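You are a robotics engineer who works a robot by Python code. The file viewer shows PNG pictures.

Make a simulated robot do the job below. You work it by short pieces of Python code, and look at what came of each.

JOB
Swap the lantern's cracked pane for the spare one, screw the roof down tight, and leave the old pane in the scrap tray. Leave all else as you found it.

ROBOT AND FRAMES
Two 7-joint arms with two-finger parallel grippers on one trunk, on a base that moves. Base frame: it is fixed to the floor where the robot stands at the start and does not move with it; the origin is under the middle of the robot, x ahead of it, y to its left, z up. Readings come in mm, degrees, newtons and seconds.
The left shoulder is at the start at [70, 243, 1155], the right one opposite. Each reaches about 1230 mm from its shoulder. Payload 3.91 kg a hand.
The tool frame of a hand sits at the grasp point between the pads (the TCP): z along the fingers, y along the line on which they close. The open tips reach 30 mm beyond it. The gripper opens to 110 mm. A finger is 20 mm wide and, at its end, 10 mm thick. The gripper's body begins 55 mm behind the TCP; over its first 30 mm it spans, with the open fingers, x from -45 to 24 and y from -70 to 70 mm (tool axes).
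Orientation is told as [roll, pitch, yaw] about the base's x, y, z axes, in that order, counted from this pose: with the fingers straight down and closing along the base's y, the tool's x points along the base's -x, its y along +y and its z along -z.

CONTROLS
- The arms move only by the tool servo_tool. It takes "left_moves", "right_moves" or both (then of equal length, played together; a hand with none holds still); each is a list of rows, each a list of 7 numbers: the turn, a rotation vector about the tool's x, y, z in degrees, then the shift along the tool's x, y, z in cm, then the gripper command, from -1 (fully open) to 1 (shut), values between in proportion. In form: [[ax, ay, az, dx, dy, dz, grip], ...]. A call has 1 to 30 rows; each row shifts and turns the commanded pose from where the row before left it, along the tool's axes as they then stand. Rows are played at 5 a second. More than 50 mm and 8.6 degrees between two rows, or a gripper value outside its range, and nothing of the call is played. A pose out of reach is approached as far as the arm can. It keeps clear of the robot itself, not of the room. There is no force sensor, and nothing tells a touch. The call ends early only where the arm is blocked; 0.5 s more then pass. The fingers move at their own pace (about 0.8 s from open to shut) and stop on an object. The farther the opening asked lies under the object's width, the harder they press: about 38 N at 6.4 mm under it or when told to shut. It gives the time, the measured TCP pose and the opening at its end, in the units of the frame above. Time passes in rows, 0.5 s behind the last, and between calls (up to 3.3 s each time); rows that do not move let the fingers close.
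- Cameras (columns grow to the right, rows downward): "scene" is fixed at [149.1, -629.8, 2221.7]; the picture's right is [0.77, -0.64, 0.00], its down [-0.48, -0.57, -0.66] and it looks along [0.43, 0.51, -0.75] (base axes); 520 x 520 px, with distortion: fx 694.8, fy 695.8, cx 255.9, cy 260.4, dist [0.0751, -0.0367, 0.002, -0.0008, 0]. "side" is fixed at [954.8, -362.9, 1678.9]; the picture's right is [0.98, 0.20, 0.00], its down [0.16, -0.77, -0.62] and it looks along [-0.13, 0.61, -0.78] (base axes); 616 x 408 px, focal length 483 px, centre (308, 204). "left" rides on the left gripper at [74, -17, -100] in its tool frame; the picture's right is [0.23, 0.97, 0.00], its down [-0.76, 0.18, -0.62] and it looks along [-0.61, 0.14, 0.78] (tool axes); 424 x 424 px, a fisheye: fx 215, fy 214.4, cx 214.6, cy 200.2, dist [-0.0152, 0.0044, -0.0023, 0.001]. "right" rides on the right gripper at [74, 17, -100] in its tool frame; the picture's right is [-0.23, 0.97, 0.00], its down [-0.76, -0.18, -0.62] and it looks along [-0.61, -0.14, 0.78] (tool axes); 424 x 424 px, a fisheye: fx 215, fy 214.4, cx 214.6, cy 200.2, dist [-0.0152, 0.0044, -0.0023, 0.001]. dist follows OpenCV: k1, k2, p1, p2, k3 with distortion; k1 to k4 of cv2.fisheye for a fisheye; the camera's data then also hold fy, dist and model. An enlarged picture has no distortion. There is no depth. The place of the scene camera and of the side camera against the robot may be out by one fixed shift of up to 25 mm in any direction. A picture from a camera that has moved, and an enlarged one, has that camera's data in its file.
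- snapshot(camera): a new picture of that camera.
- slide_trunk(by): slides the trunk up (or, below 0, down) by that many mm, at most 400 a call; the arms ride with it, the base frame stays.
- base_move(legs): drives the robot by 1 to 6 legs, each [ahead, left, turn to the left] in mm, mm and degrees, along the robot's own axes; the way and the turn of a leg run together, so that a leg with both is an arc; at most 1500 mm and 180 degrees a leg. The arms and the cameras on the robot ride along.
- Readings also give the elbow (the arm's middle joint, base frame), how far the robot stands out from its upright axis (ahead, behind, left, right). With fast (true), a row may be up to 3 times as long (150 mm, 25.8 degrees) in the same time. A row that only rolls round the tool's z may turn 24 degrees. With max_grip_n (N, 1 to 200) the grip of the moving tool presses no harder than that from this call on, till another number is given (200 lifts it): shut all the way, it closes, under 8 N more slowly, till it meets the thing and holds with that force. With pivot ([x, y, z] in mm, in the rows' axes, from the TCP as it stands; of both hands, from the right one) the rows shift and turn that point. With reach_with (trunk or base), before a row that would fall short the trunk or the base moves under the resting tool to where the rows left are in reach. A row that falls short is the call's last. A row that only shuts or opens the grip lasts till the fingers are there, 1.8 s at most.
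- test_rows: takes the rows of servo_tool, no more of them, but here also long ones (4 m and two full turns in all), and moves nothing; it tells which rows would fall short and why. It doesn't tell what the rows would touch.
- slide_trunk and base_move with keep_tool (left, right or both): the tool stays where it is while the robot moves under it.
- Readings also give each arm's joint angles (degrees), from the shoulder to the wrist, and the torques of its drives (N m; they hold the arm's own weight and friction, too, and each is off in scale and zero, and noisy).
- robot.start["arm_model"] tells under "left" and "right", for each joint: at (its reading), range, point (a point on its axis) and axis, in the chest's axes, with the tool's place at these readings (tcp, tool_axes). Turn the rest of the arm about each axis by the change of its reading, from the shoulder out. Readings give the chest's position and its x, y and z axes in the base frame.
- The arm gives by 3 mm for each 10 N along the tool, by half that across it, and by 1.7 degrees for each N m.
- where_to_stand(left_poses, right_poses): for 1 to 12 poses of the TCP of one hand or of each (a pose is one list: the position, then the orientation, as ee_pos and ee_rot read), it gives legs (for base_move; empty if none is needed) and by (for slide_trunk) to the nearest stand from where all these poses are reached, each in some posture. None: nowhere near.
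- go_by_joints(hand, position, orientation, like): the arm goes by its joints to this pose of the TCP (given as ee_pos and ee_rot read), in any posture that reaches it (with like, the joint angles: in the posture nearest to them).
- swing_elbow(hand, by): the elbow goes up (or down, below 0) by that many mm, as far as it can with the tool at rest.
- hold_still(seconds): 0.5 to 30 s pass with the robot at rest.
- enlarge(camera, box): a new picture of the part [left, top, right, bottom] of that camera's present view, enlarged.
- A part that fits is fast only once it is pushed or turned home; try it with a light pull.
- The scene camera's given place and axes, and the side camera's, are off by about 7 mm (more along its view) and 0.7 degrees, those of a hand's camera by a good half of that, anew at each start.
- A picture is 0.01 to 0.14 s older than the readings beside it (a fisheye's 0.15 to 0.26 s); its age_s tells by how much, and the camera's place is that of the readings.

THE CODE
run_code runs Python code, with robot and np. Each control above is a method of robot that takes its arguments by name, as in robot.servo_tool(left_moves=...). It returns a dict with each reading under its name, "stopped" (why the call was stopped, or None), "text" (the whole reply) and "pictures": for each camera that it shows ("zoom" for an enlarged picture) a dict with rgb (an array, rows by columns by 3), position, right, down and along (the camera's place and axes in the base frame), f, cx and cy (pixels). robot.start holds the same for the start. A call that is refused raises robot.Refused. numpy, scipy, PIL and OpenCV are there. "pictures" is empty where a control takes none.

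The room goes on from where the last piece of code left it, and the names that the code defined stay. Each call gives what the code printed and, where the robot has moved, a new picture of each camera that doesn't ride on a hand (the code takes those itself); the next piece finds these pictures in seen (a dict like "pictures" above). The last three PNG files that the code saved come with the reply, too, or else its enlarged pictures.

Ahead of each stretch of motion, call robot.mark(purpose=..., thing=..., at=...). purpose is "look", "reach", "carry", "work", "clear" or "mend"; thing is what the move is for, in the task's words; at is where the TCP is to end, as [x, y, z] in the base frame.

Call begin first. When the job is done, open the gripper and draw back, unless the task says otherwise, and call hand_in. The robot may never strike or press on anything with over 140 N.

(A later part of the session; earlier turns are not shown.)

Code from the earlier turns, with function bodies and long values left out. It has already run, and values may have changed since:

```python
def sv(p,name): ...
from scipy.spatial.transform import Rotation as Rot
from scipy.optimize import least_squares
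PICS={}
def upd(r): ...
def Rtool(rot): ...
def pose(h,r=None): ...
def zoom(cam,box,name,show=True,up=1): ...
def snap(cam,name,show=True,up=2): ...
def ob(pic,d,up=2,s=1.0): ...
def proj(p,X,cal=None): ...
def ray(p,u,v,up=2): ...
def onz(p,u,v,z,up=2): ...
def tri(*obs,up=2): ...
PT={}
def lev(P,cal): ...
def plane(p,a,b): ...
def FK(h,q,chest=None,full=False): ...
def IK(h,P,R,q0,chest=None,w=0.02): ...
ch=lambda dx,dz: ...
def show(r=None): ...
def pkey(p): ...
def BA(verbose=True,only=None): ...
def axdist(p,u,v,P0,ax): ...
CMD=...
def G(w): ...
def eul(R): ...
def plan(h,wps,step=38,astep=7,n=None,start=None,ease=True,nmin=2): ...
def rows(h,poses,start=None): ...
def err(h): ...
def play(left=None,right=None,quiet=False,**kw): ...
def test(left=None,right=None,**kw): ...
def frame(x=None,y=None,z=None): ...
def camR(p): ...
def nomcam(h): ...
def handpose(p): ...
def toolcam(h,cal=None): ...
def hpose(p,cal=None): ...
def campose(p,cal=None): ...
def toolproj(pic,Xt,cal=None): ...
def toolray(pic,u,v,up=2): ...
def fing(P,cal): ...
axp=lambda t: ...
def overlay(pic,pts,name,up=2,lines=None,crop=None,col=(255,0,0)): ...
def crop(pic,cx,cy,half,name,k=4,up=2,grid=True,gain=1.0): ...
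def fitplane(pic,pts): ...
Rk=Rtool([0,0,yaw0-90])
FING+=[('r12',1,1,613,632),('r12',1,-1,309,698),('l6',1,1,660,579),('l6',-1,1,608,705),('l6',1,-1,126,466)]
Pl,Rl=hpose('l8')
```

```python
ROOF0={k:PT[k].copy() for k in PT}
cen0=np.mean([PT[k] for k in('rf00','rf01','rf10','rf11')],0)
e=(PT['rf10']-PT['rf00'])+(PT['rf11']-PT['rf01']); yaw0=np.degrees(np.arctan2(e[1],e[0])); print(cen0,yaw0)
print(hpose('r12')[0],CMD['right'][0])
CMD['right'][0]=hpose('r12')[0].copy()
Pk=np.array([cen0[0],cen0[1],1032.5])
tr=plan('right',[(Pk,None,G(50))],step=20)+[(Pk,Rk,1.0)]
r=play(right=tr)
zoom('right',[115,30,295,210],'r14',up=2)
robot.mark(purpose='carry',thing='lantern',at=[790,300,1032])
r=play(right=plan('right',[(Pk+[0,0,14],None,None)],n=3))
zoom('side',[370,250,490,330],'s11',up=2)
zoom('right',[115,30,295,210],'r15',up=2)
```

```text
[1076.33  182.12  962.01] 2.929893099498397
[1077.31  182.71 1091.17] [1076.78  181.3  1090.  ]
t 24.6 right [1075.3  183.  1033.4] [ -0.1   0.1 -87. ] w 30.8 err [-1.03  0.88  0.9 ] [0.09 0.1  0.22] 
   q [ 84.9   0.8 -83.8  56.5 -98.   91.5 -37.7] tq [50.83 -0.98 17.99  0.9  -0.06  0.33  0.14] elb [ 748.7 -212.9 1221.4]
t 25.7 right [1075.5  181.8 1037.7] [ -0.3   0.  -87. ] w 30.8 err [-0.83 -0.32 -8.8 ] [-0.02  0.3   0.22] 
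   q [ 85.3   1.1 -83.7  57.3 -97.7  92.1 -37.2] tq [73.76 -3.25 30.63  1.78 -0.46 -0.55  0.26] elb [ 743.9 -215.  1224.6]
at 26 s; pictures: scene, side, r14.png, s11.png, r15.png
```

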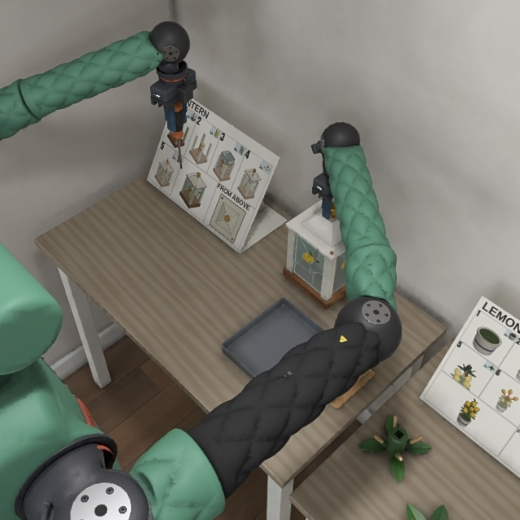

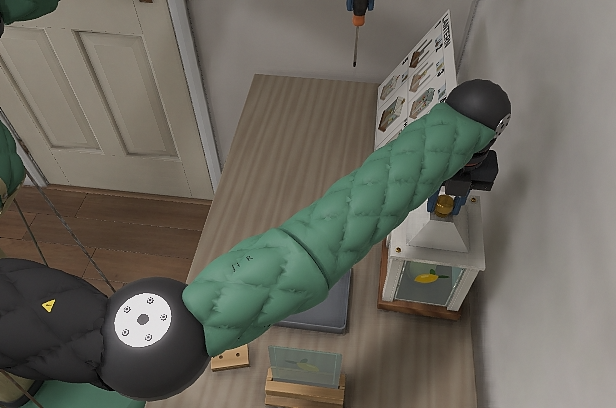

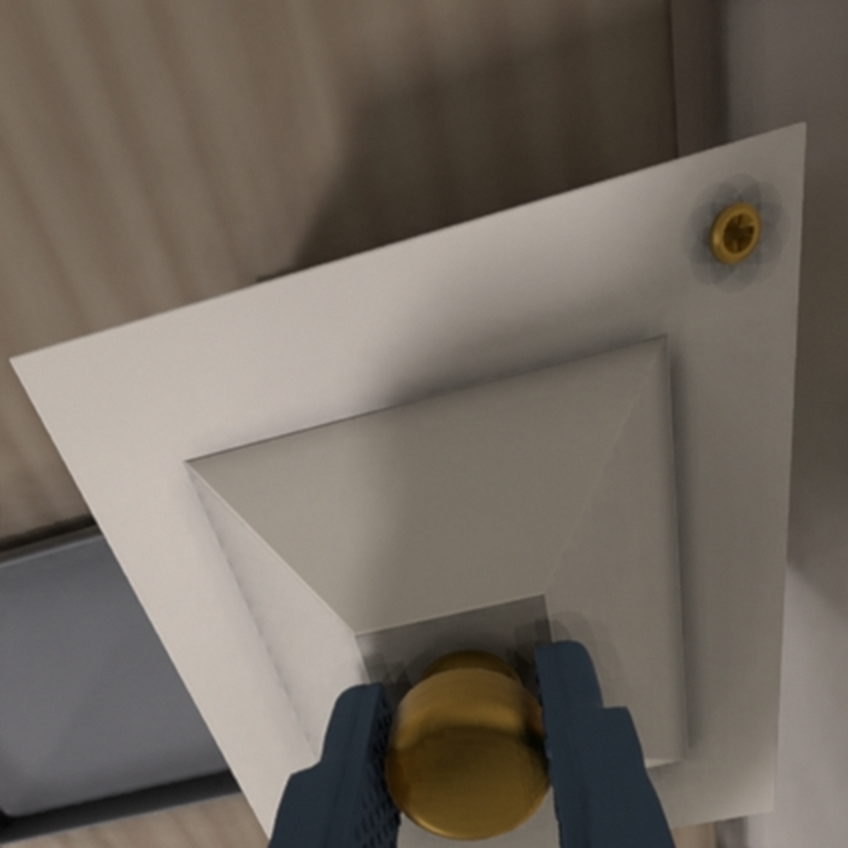

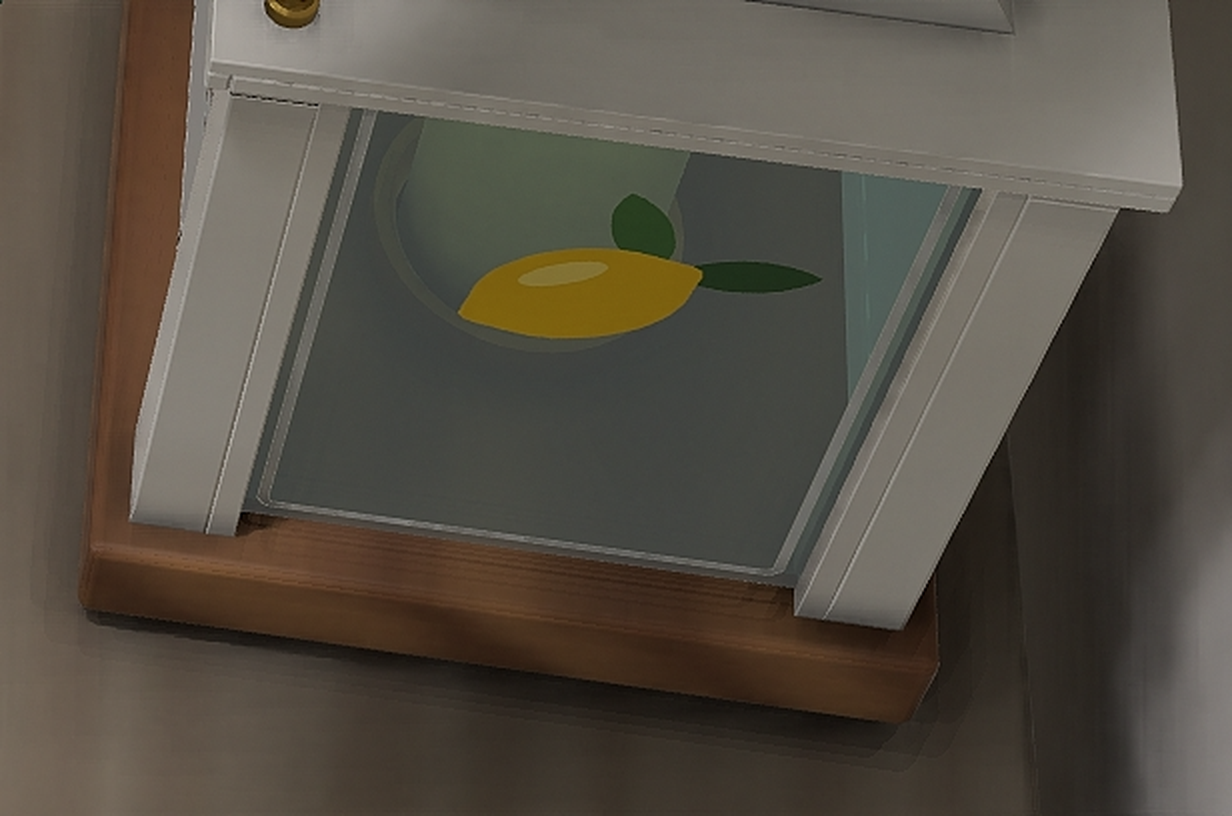

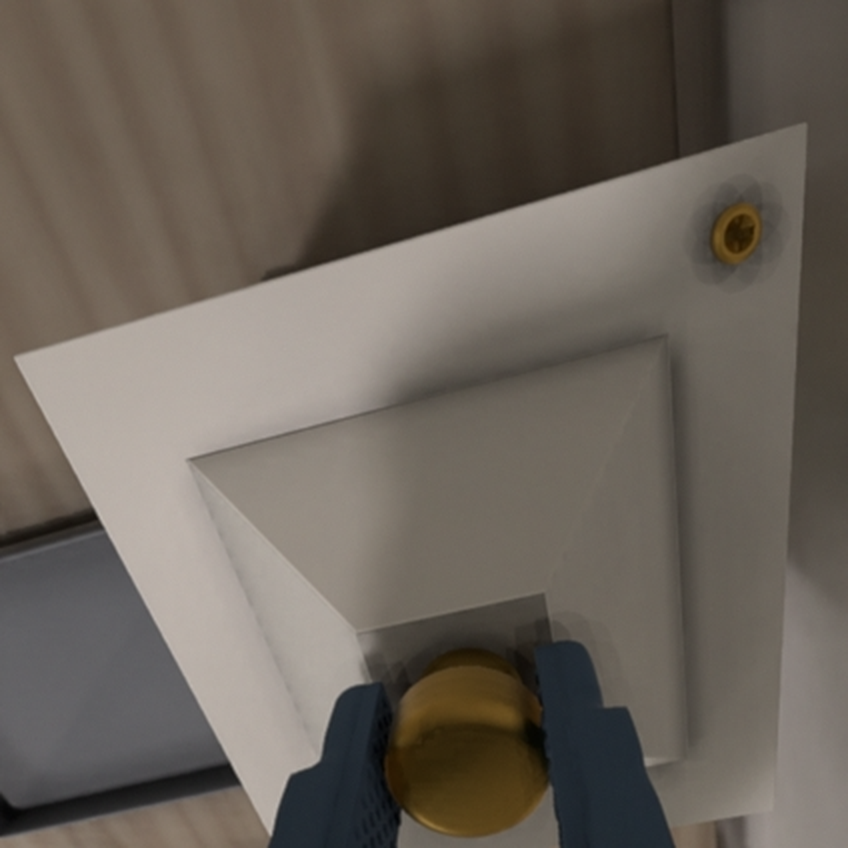

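```python
print('base',[onz('s2',u,v,762) for u,v in((83,612),(905,725))],[onz('s2',u,v,788) for u,v in((90,553),(932,665),(129,523),(897,631))])
zc=Pk[2]+11+30
tr=plan('right',[([1070,205,zc-6],None,None),([1020,272,zc],None,None),([930,290,zc],None,None),([805,300,zc-4],None,None),([795,300,zc-22],None,None)],step=22)
test(right=tr)
r=play(right=tr)
zoom('right',[115,30,295,210],'r16',up=2)
zoom('scene',[150,190,300,340],'c11',up=2)
```

```text
base [array([1000.48,   97.48,  762.  ]), array([1162.3 ,  106.09,  762.  ])] [array([999.1 ,  96.98, 788.  ]), array([1161.33,  106.2 ,  788.  ]), array([1005.89,  105.04,  788.  ]), array([1154.6 ,  112.11,  788.  ])]
19 every row is in reach
t 30.2 right [ 792.9  300.4 1051.9] [ -0.2   0.  -87. ] w 0.0 err [-2.1  0.4  0.4] [-0.01  0.2   0.22] 
   q [ 82.8  -0.2 -84.   90.7 -97.7  95.8  -2.9] tq [45.52 -2.91 22.04  0.42 -0.23 -0.29  0.19] elb [ 744.8 -203.1 1201.3]
at 30 s; pictures: scene, side, r16.png, c11.png
```

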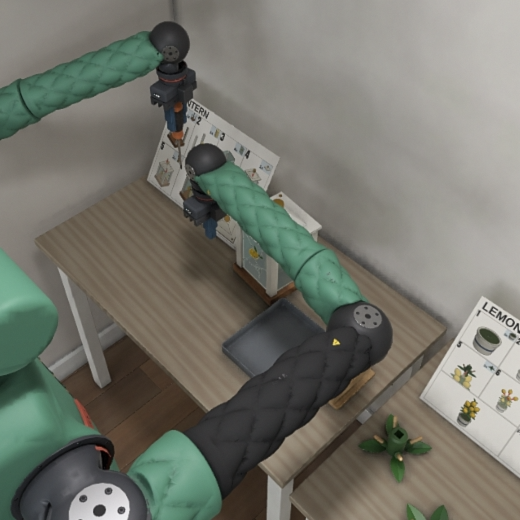

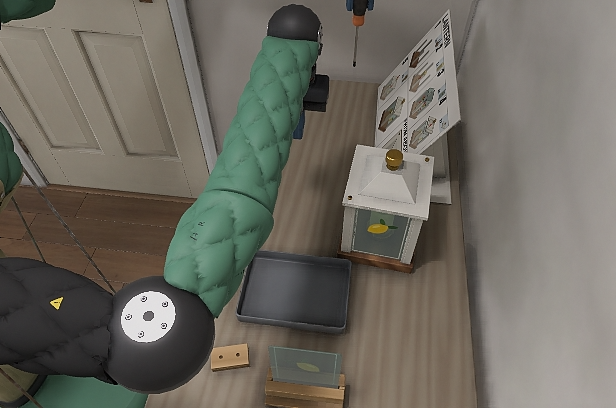

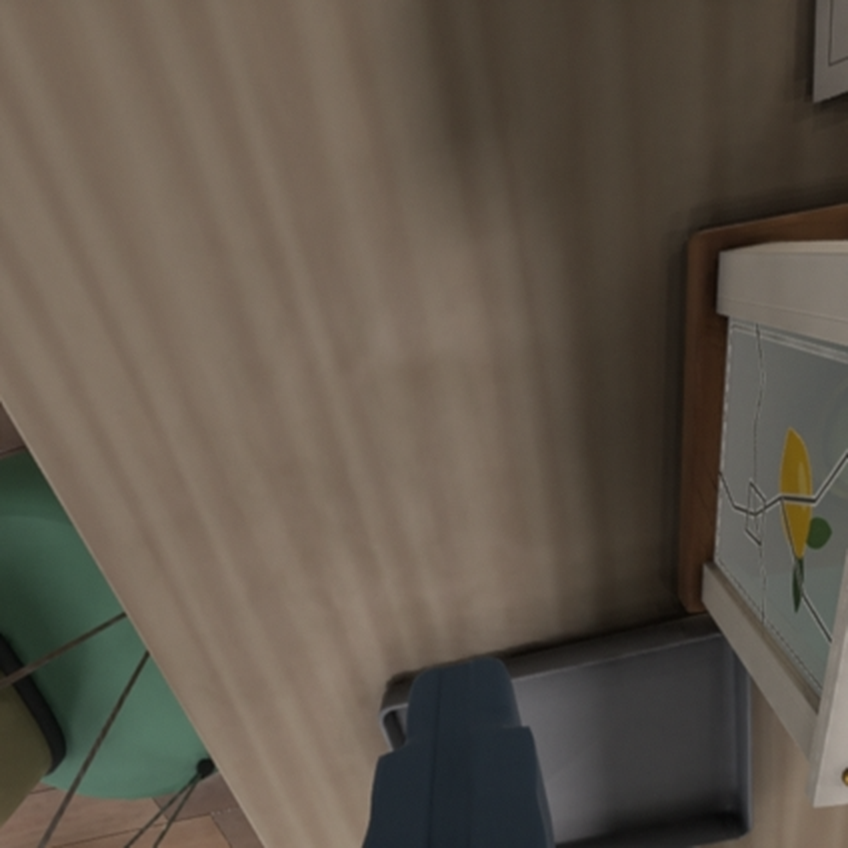

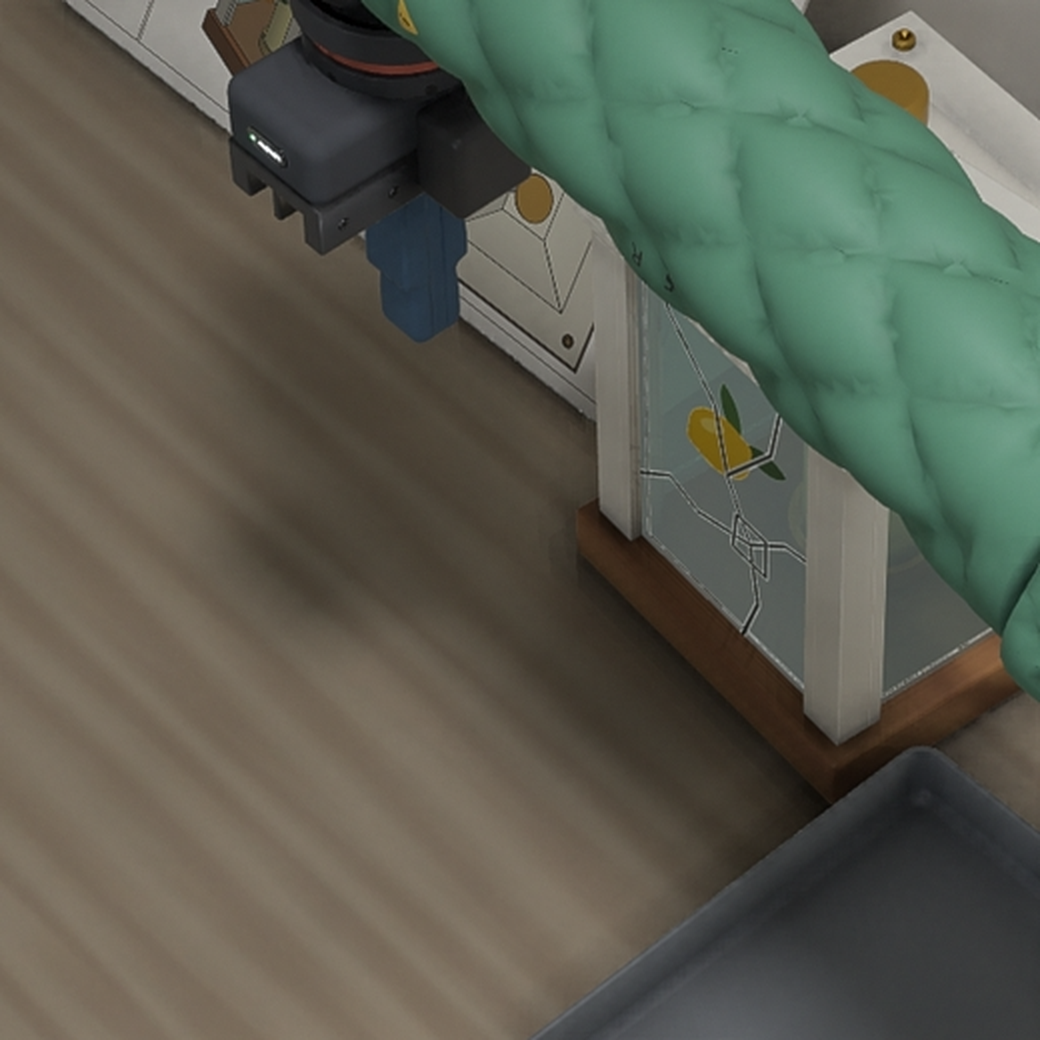

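```python
zoom('side',[325,138,460,228],'s12',up=2)
zoom('side',[320,195,445,278],'s13',up=2)
zoom('right',[250,20,410,230],'r17',up=2)
```

```text
at 30 s; pictures: s12.png, s13.png, r17.png
```

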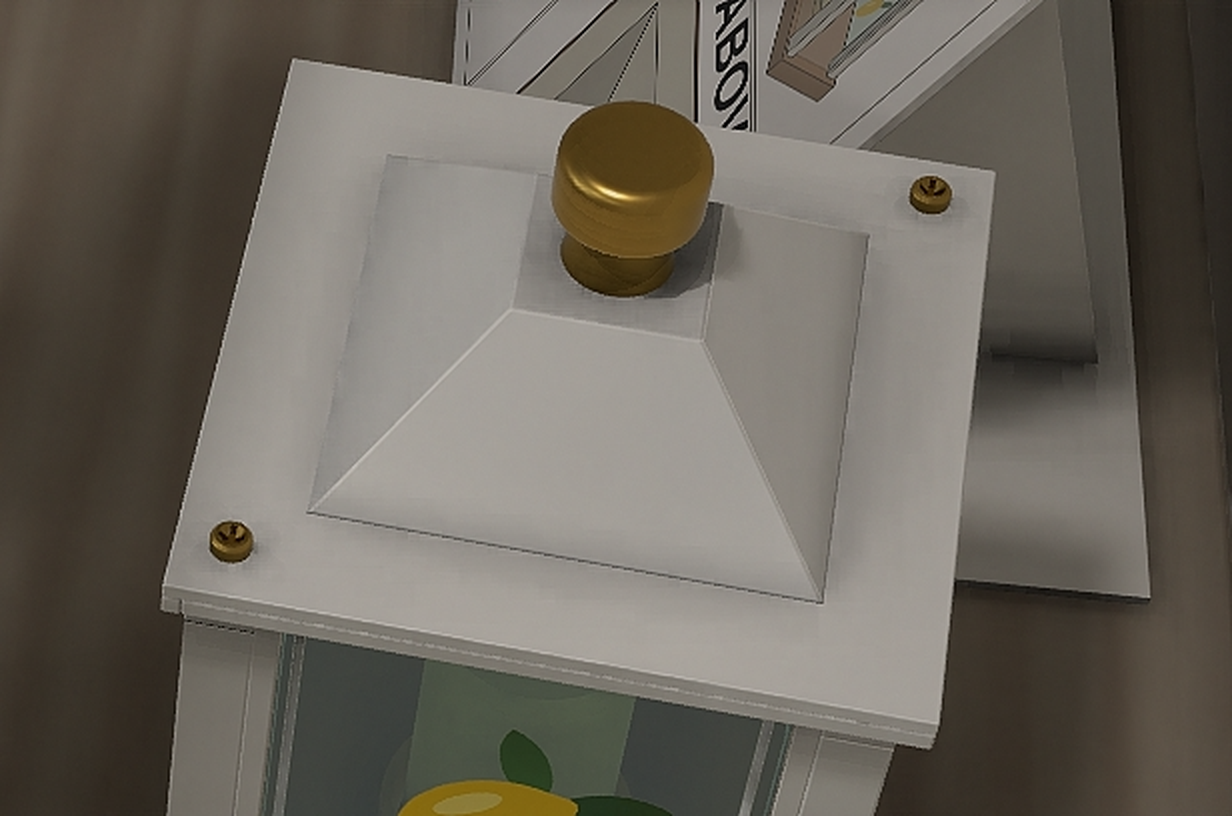

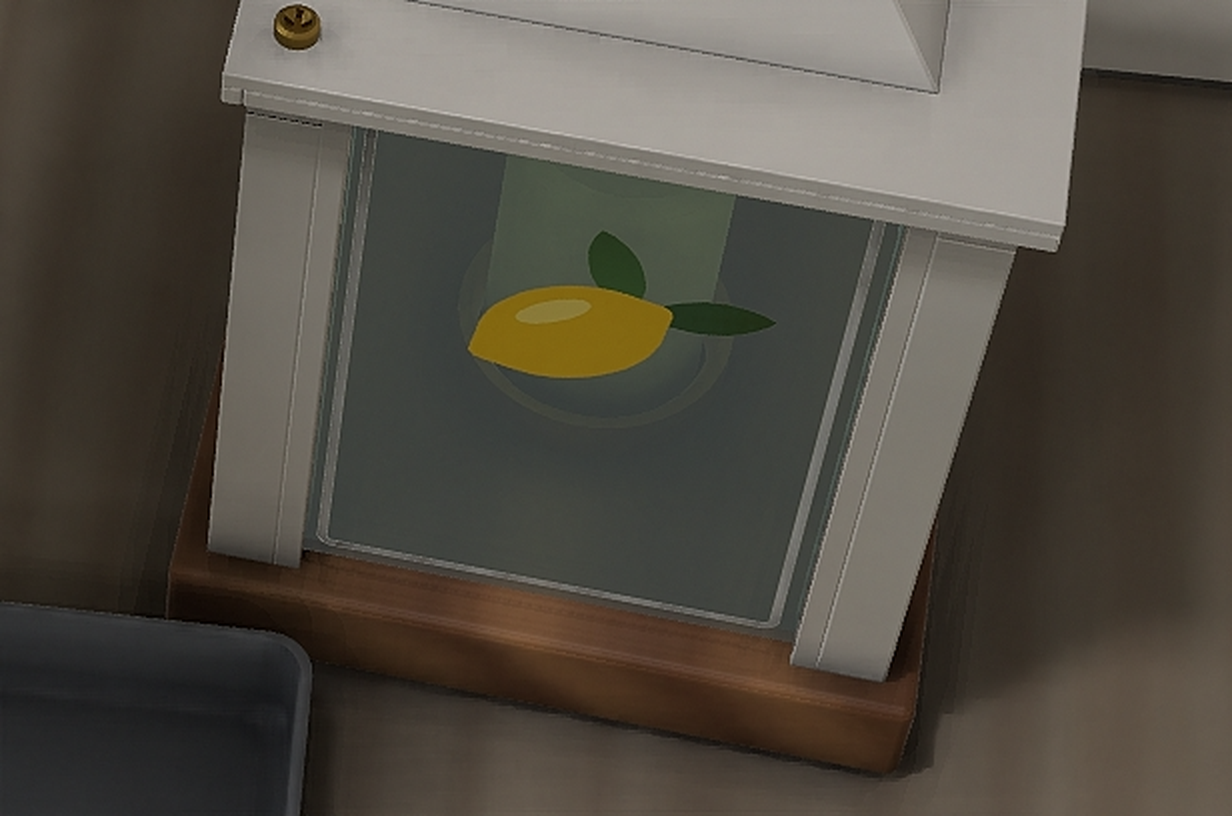

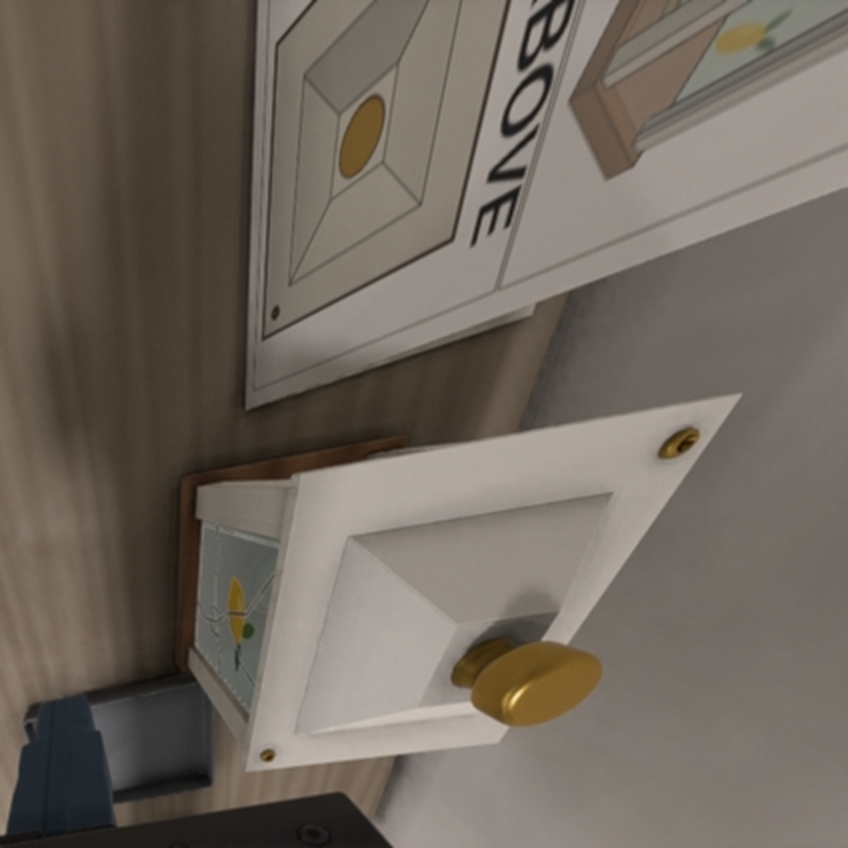

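```python
def Rz(a): return Rot.from_euler('z',a,degrees=True).as_matrix()
LM={k:Rz(-yaw0)@(ROOF0[k]-cen0) for k in ROOF0 if k[:2] in('rf','pb','pt','sc')}
for k,v in LM.items(): print(k,v)
for i,sx in enumerate((-1,1)):
    for j,sy in enumerate((-1,1)):
        LM['rf%d%d'%(i,j)]=np.array([sx*79.8,sy*79.8,0]); LM['pb%d%d'%(i,j)]=np.array([sx*53.6,sy*53.5,0]); LM['pt%d%d'%(i,j)]=np.array([sx*19.7,sy*19.8,35.9])
LM['scA']=np.array([-67,-66.7,4.5]); LM['scB']=np.array([67,66.7,4.5])
def fitpose(obs,model,x0,dof=6,verbose=True):
    """obs: {pic:{name:(u,v)}} ; x=[x,y,z,yaw,rx,ry]"""
    def T(x): return Rot.from_rotvec([x[4],x[5],0],degrees=True).as_matrix()@Rz(x[3]),x[:3]
    x0=np.array(x0,float)
    def f(y):
        x=x0.copy(); x[:dof]=y; R,P=T(x); r=[]
        for pic,d in obs.items():
            r+=list(((proj(pic,np.array([P+R@model[k] for k in d]))+.5)*2-.5-np.array(list(d.values()))).ravel())
        return np.array(r)
    s=least_squares(f,x0[:dof],loss='soft_l1',f_scale=3); x=x0.copy(); x[:dof]=s.x
    if verbose: print('pose',x,'res',np.round(s.fun,1))
    return x,T(x)
o=dict(s12=dict(rf01=(293,59),rf11=(995,171),rf10=(938,724),rf00=(163,586),pb01=(388,156),pb11=(868,235),pb10=(823,602),pb00=(308,512),pt00=(512,309),pt10=(703,342),scA=(232,532),scB=(932,186)),
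 r17=dict(rf01=(300,474),rf11=(742,394),rf00=(248,771),rf10=(499,742),pb01=(351,536),pb11=(612,492),pb00=(298,733),pt01=(457,624)),c11=dict(rf11=(911,12),scB=(904,35)))
x,(RL,PL)=fitpose(o,LM,[985,285,962,0,0,0])
x,(RL,PL)=fitpose(o,LM,[985,285,962,0,0,0],dof=4)
print('A',PL+RL@LM['scA'],'B',PL+RL@LM['scB'])
print('card check',proj('r17',PT['cdot'])*2+.5,proj('r17',PT['card'])*2+.5,proj('c11',PT['cdot'])*2+.5)
print('tray corner before/after',onz('s4',868,686,783),onz('s13',300,642,783))
```

```text
rf01 [-79.39  79.8    0.02]
rf11 [80.08 79.61 -0.01]
pb01 [-53.22  53.74   0.1 ]
pb00 [-53.5  -53.16  -0.06]
pt00 [-19.52 -19.59  35.67]
pt10 [ 19.83 -19.84  35.88]
pt01 [-19.09  20.04  35.92]
scB [66.96 66.82  4.77]
scA [-67.34 -66.05   3.93]
rf00 [-80.26 -79.8   -0.02]
rf10 [ 79.57 -79.61   0.01]
pb10 [ 53.65 -53.51   0.02]
pb11 [54.06 53.51  0.19]
pose [981.89 280.17 960.23  -1.44   0.03   0.13] res [-1.3  0.4 -2.9  1.7 -1.3  0.3  0.2 -1.  -1.2  1.8 -3.4  1.4 -3.9  0.7  0.4  0.5 -2.1  0.4 -3.6 -0.6  4.3  2.8  2.   4.4  7.8 -2.8 17.6 -6.8  0.9  2.2  6.2
  1.4  3.2 -0.3 11.5 -1.8  0.   2.9  8.4  1.3 -2.9  1.5  0.3  2.8]
pose [981.9  280.16 960.22  -1.47   0.     0.  ] res [-1.1  1.1 -2.5  1.5 -1.4 -0.2 -0.  -0.7 -1.1  2.2 -3.1  1.3 -3.9  0.4  0.3  0.6 -2.5  0.4 -3.9 -0.8  4.1  3.   2.3  4.2  7.7 -2.9 18.1 -6.7  0.7  2.   6.4
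  1.7  3.1 -0.5 11.8 -1.7 -0.1  2.8  8.2  1.2 -2.7  1.3  0.5  2.6]
A [913.2  215.2  964.72] B [1050.59  345.11  964.72]
card check [281.7  310.78] [251.68 408.44] [567.8 342.7]
tray corner before/after [927.09 191.59 783.  ] [928.2  190.98 783.  ]
at 30 s; pictures: none, as the robot has not moved
```

```python
x,(RL,PL)=fitpose({k:o[k] for k in('s12','c11')},LM,[985,285,962,0,0,0],dof=4)
LYAW=x[3]
A=PL+RL@LM['scA']; B=PL+RL@LM['scB']; print(A,B)
TIP=np.array([0.4,-0.3,166.8])
def drv(tip,yaw):
    R=Rtool([0,0,yaw]); return np.array(tip,float)-R@TIP,R
CMD['left'][0]=hpose('l8')[0].copy(); CMD['left'][1]=hpose('l8')[1].copy()
P1,R1=drv(A+[0,0,8],-180+LYAW)
tl=plan('left',[(P1+[-12,75,45],Rtool([0,0,-160]),None),(P1,R1,None)],step=30,astep=8)
tr=plan('right',[([740,-10,1040],Rtool([0,0,-70]),G(40))],step=38)
test(left=tl,right=tr); print(np.abs(np.array(rows('left',tl))).max(0))
robot.mark(purpose='reach',thing='near roof screw',at=(P1-[0,0,11]).tolist())
r=play(left=tl,right=tr)
def zoomat(cam,X,name,size=None,show=True,up=2):
    if cam in('left','right'):
        p=snap(cam,name+'_',show=False); W,H=424,424; size=size or 64; w=h=size
    elif cam=='side':
        p=PICS['s0']; W,H=616,408; w=size or 103; h=w*408/616
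    else:
        p=PICS['c0']; W,H=520,520; w=h=size or 87
    u,v=proj(p,np.array(X,float))
    l=np.clip(round(u-w/2),0,W-w); t=np.clip(round(v-h/2),0,H-h)
    return zoom(cam,[l,t,l+w,t+h],name,show=show,up=up)
zoomat('side',A,'s14'); zoomat('scene',A,'c12'); zoomat('left',A,'l10',size=56)
```

```text
pose [982.07 279.08 961.79  -1.46   0.     0.  ] res [-0.5 -0.5 -0.6  0.   0.8 -0.6  0.4 -1.3 -0.3  0.8 -1.4 -0.1 -2.1 -0.2  1.  -0.1 -1.4 -0.8 -2.4 -2.   4.6  2.3  4.1  2.8 -0.4 -0.5  2.8  0.9]
[913.39 214.12 966.29] [1050.75  344.05  966.29]
16 every row is in reach
[0.04 0.02 7.65 1.99 2.47 1.63 1.  ]
t 33.9 left [ 913.9  215.3 1143.8] [  0.4   0.1 178.7] w 29.4 err [0.92 1.47 2.71] [-0.4  -0.09  0.16] 
   q [  86.7   46.3  -76.5  104.4   90.2 -100.7 -123.5] tq [50.59  0.06 18.13 -0.69  0.43  0.39  0.51] elb [ 610.1  609.6 1244.4]
t 33.9 right [ 739.8   -9.6 1040.9] [  0.   -0.1 -70.1] w 40.3 err [-0.2  0.4  0.9] [-0.09 -0.03 -0.1 ] 
   q [ 81.6  33.2 -83.1 122.4 -95.4  95.7 -21.4] tq [38.91  1.48 21.61 -0.66 -0.35 -0.61  0.25] elb [ 675.6 -508.5 1193.2]
at 34 s; pictures: scene, side, s14.png, c12.png, l10.png
```

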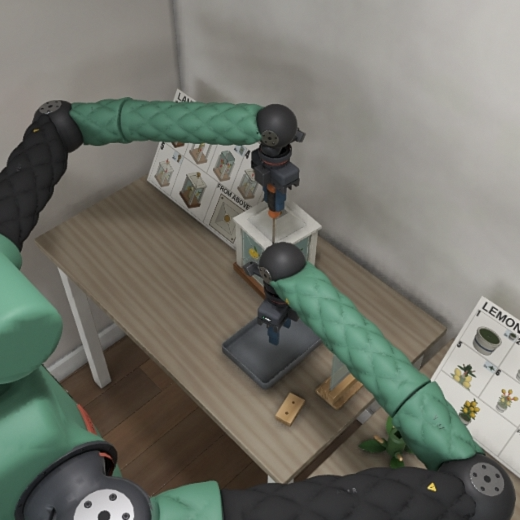

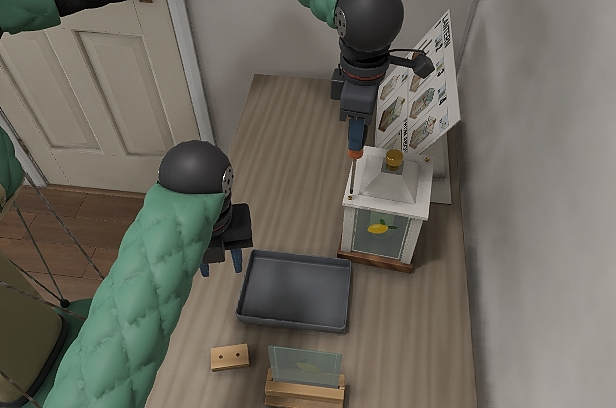

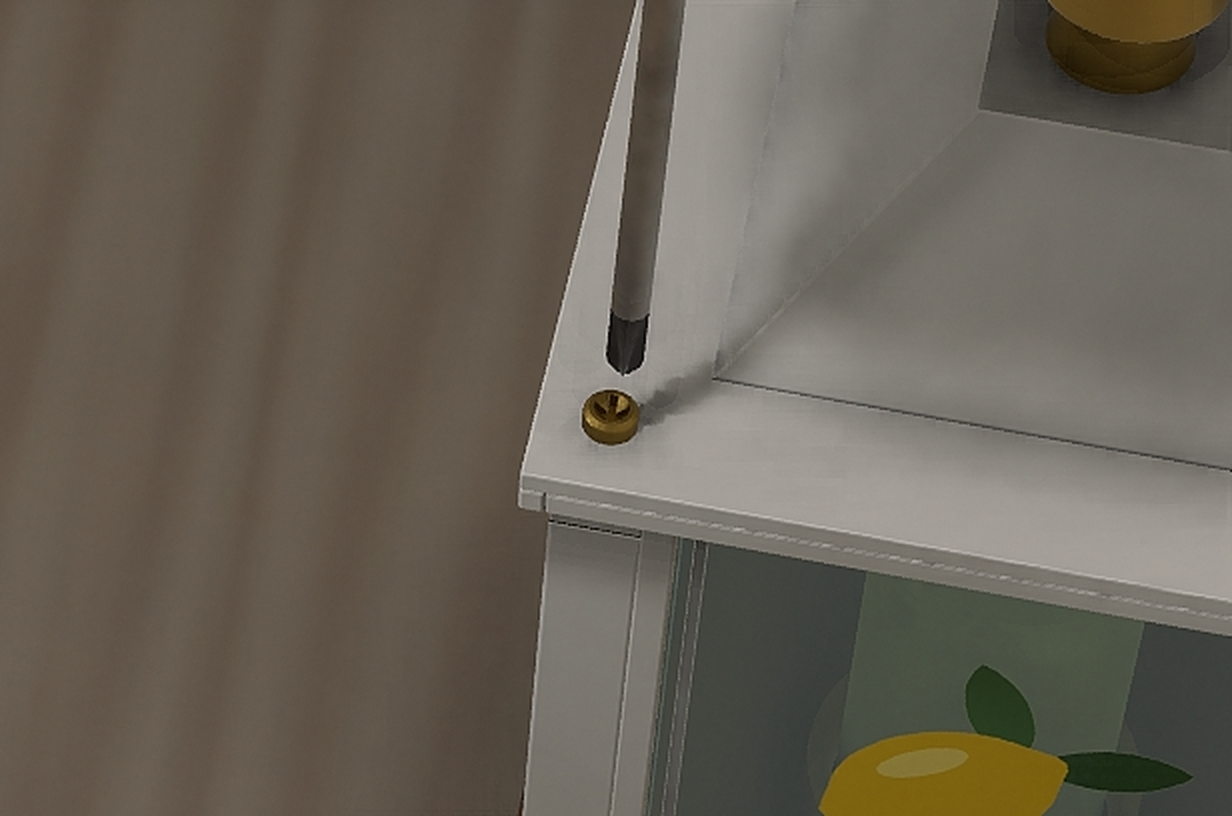

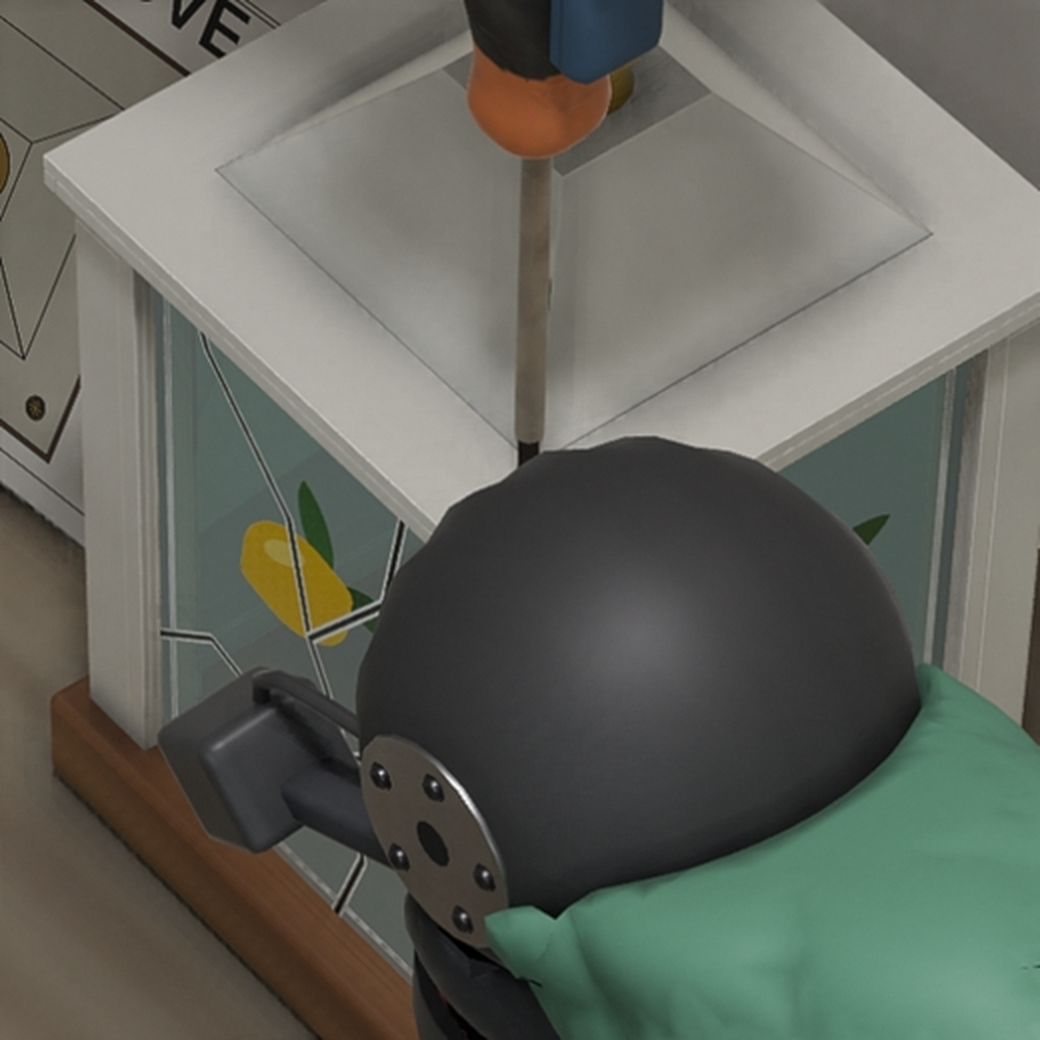

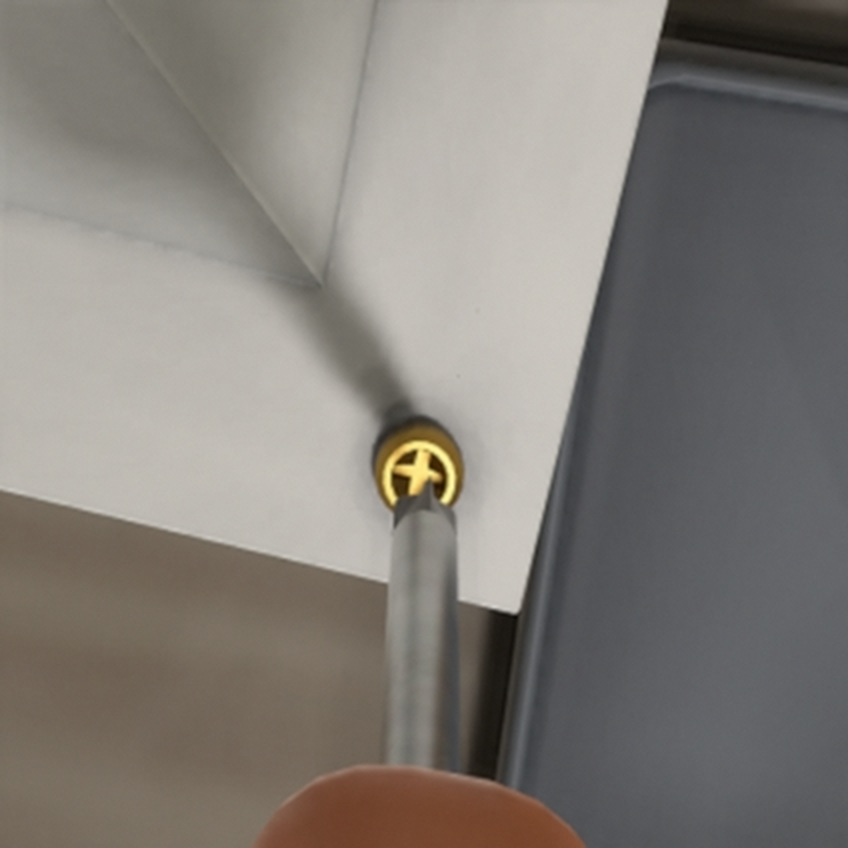

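```python
Pl,Rl=hpose('l10'); print('hand',Pl,eul(Rl),'tip by hand',Pl+Rl@TIP)
bd,e=tri(('s14',629,314),('c12',528,438)); print('bd',bd,e)
n1,e1=fitplane('s14',[(663,10),(629,316),(624,368)]); n2,e2=fitplane('c12',[(537,170),(528,440)])
for z in(1060,977,966): print(np.linalg.solve(np.array([n1,n2,[0,0,1]]),[e1,e2,z]))
print('screw side',onz('s14',611,407,966.3),'left',onz('l10',420,475,966.3),tri(('s14',611,407),('l10',420,475)))
print('tip proj',toolproj('l10',TIP)*2+.5,toolproj('l10',[0.4,-.3,162])*2+.5, proj('s14',Pl+Rl@TIP)*2+.5)
print('corner',onz('l10',517,614,961.8),onz('s14',521,474,961.8),onz('l10',322,288,961.8),onz('s14',713,378,961.8))
```

```text
hand [ 912.87  214.99 1143.81] [  0.42   0.01 178.68] tip by hand [913.29 214.05 977.01]
bd [913.69 214.3  989.04] [0.17 0.17]
[ 914.07  214.59 1060.  ]
[913.67 214.4  977.  ]
[913.62 214.37 966.  ]
screw side [912.34 213.9  966.3 ] left [911.78 214.38 966.3 ] (array([912.01, 214.3 , 965.98]), array([0.31, 0.31]))
tip proj [425.93 490.94] [425.49 505.31] [621.5  363.66]
corner [899.04 201.5  961.8 ] [900.24 201.24 961.8 ] [925.67 226.87 961.8 ] [927.09 226.85 961.8 ]
at 34 s; pictures: none, as the robot has not moved
```

```python
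A=np.array([912.2,214.1,966.3])
def rel(h,d,R=None,g=None,**kw): return plan(h,[(CMD[h][0]+np.array(d,float),R,g)],**kw)
P0=CMD['left'][0].copy()
tl=plan('left',[(P0+[-1.4,0,-6],None,None),(P0+[-1.4,0,-15.5],None,None)],n=4)
r=play(left=tl)
zoomat('side',A,'s15'); zoomat('left',A,'l11',size=56)
Pl,Rl=hpose('l11'); print('hand',Pl,eul(Rl),'tip by hand',Pl+Rl@TIP)
```

```text
t 35.1 left [ 912.   214.6 1128.3] [  0.2   0.1 178.3] w 29.4 err [0.42 0.77 2.71] [-0.2  -0.09 -0.24] 
   q [  85.8   46.5  -76.8  104.8   89.2 -100.1 -123.8] tq [45.9   1.15 14.03  0.05  0.6   0.73  0.42] elb [ 606.4  608.4 1237.9]
hand [ 911.29  214.69 1129.52] [  0.18   0.09 178.3 ] tip by hand [911.96 214.44 962.72]
at 35 s; pictures: scene, side, s15.png, l11.png
```

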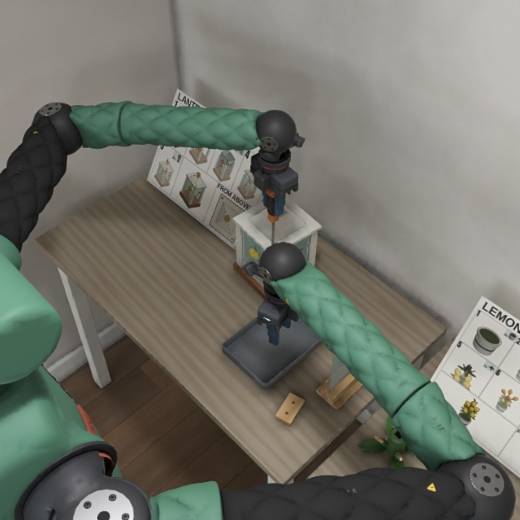

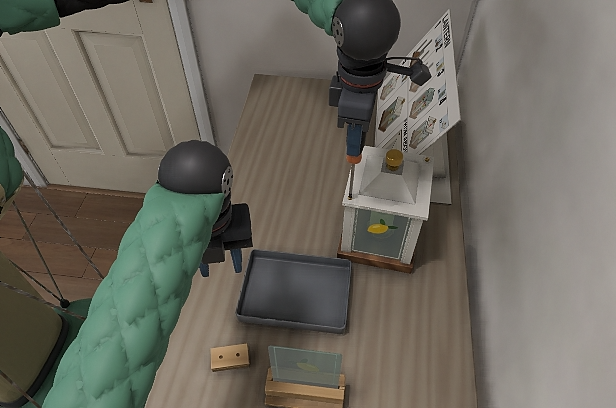

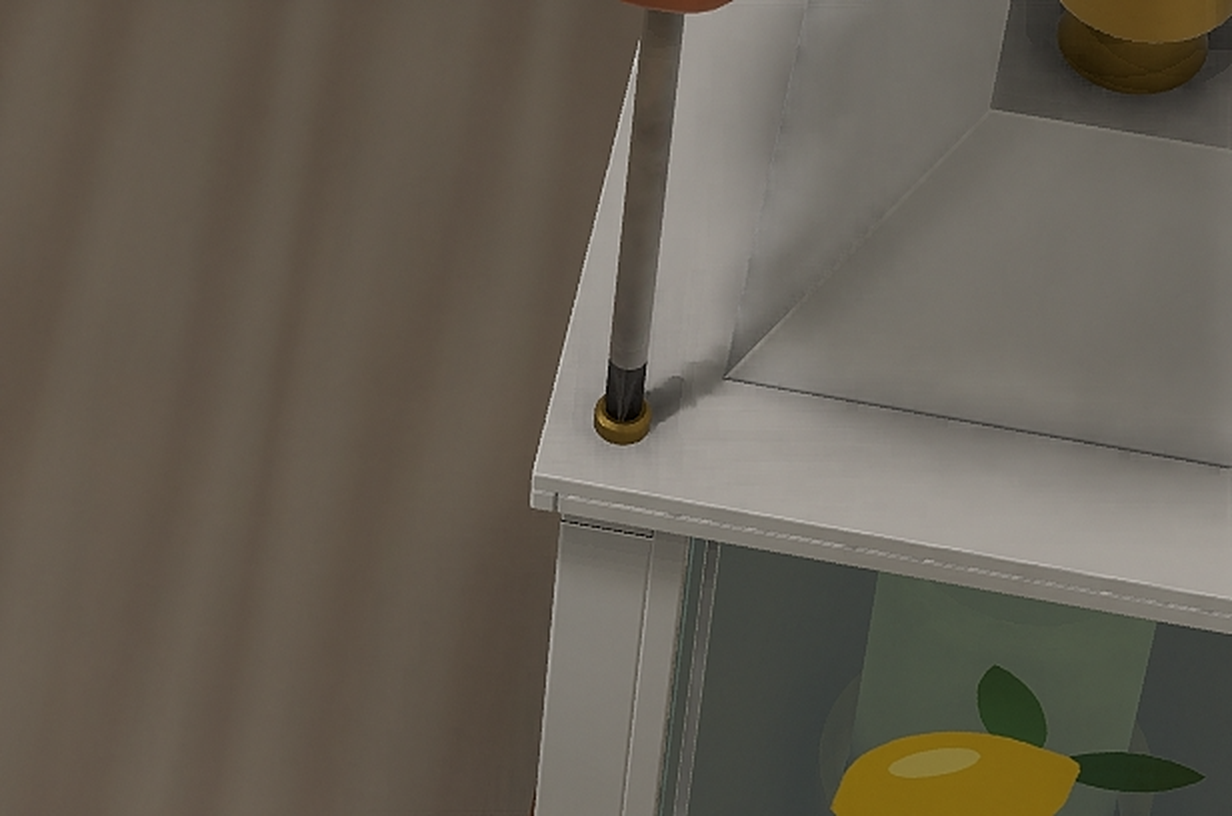

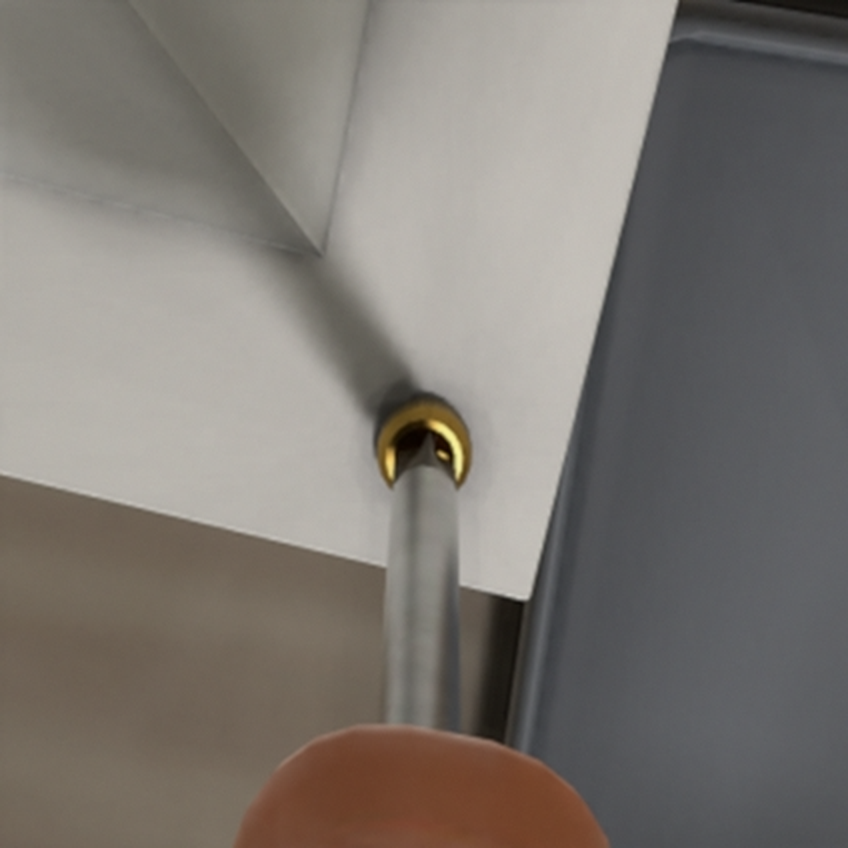

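```python
def rollposes(h,deg,start=None,mx=23.0,first=(8,15),last=(14,7)):
    """deg>0: anticlockwise seen from above (hand pointing down)"""
    P,R,g=start or CMD[h]; a=abs(deg); f=list(first); l=list(last)
    if a<sum(f)+sum(l)+10: n=int(np.ceil(a/12)); st=[a/n]*n
    else:
        m=a-sum(f)-sum(l); n=int(np.ceil(m/mx)); st=f+[m/n]*n+l
    return [(P.copy(),R@Rz(-np.sign(deg)*c),g) for c in np.cumsum(st)]
robot.mark(purpose='work',thing='near roof screw',at=CMD['left'][0].tolist())
tl=rollposes('left',270,first=(4,8,15))
test(left=tl)
r=play(left=tl)
zoomat('side',A,'s16'); zoomat('left',A,'l12',size=56)
Pl,Rl=hpose('l12'); print('hand',Pl,eul(Rl),'tip by hand',Pl+Rl@TIP)
```

```text
15 every row is in reach
t 38.5 left [ 911.9  214.8 1129.7] [-0.2  0.1 88.2] w 29.4 err [0.32 0.97 4.11] [-0.11 -0.2  -0.34] 
   q [  84.3   46.2  -74.9  104.7   88.4 -101.3  146.1] tq [43.55  0.96 12.51 -0.22  0.58  0.47  0.47] elb [ 607.9  605.5 1225.8]
hand [ 911.17  215.44 1131.18] [-0.13  0.01 88.21] tip by hand [911.83 215.   964.38]
at 38 s; pictures: scene, side, s16.png, l12.png
```

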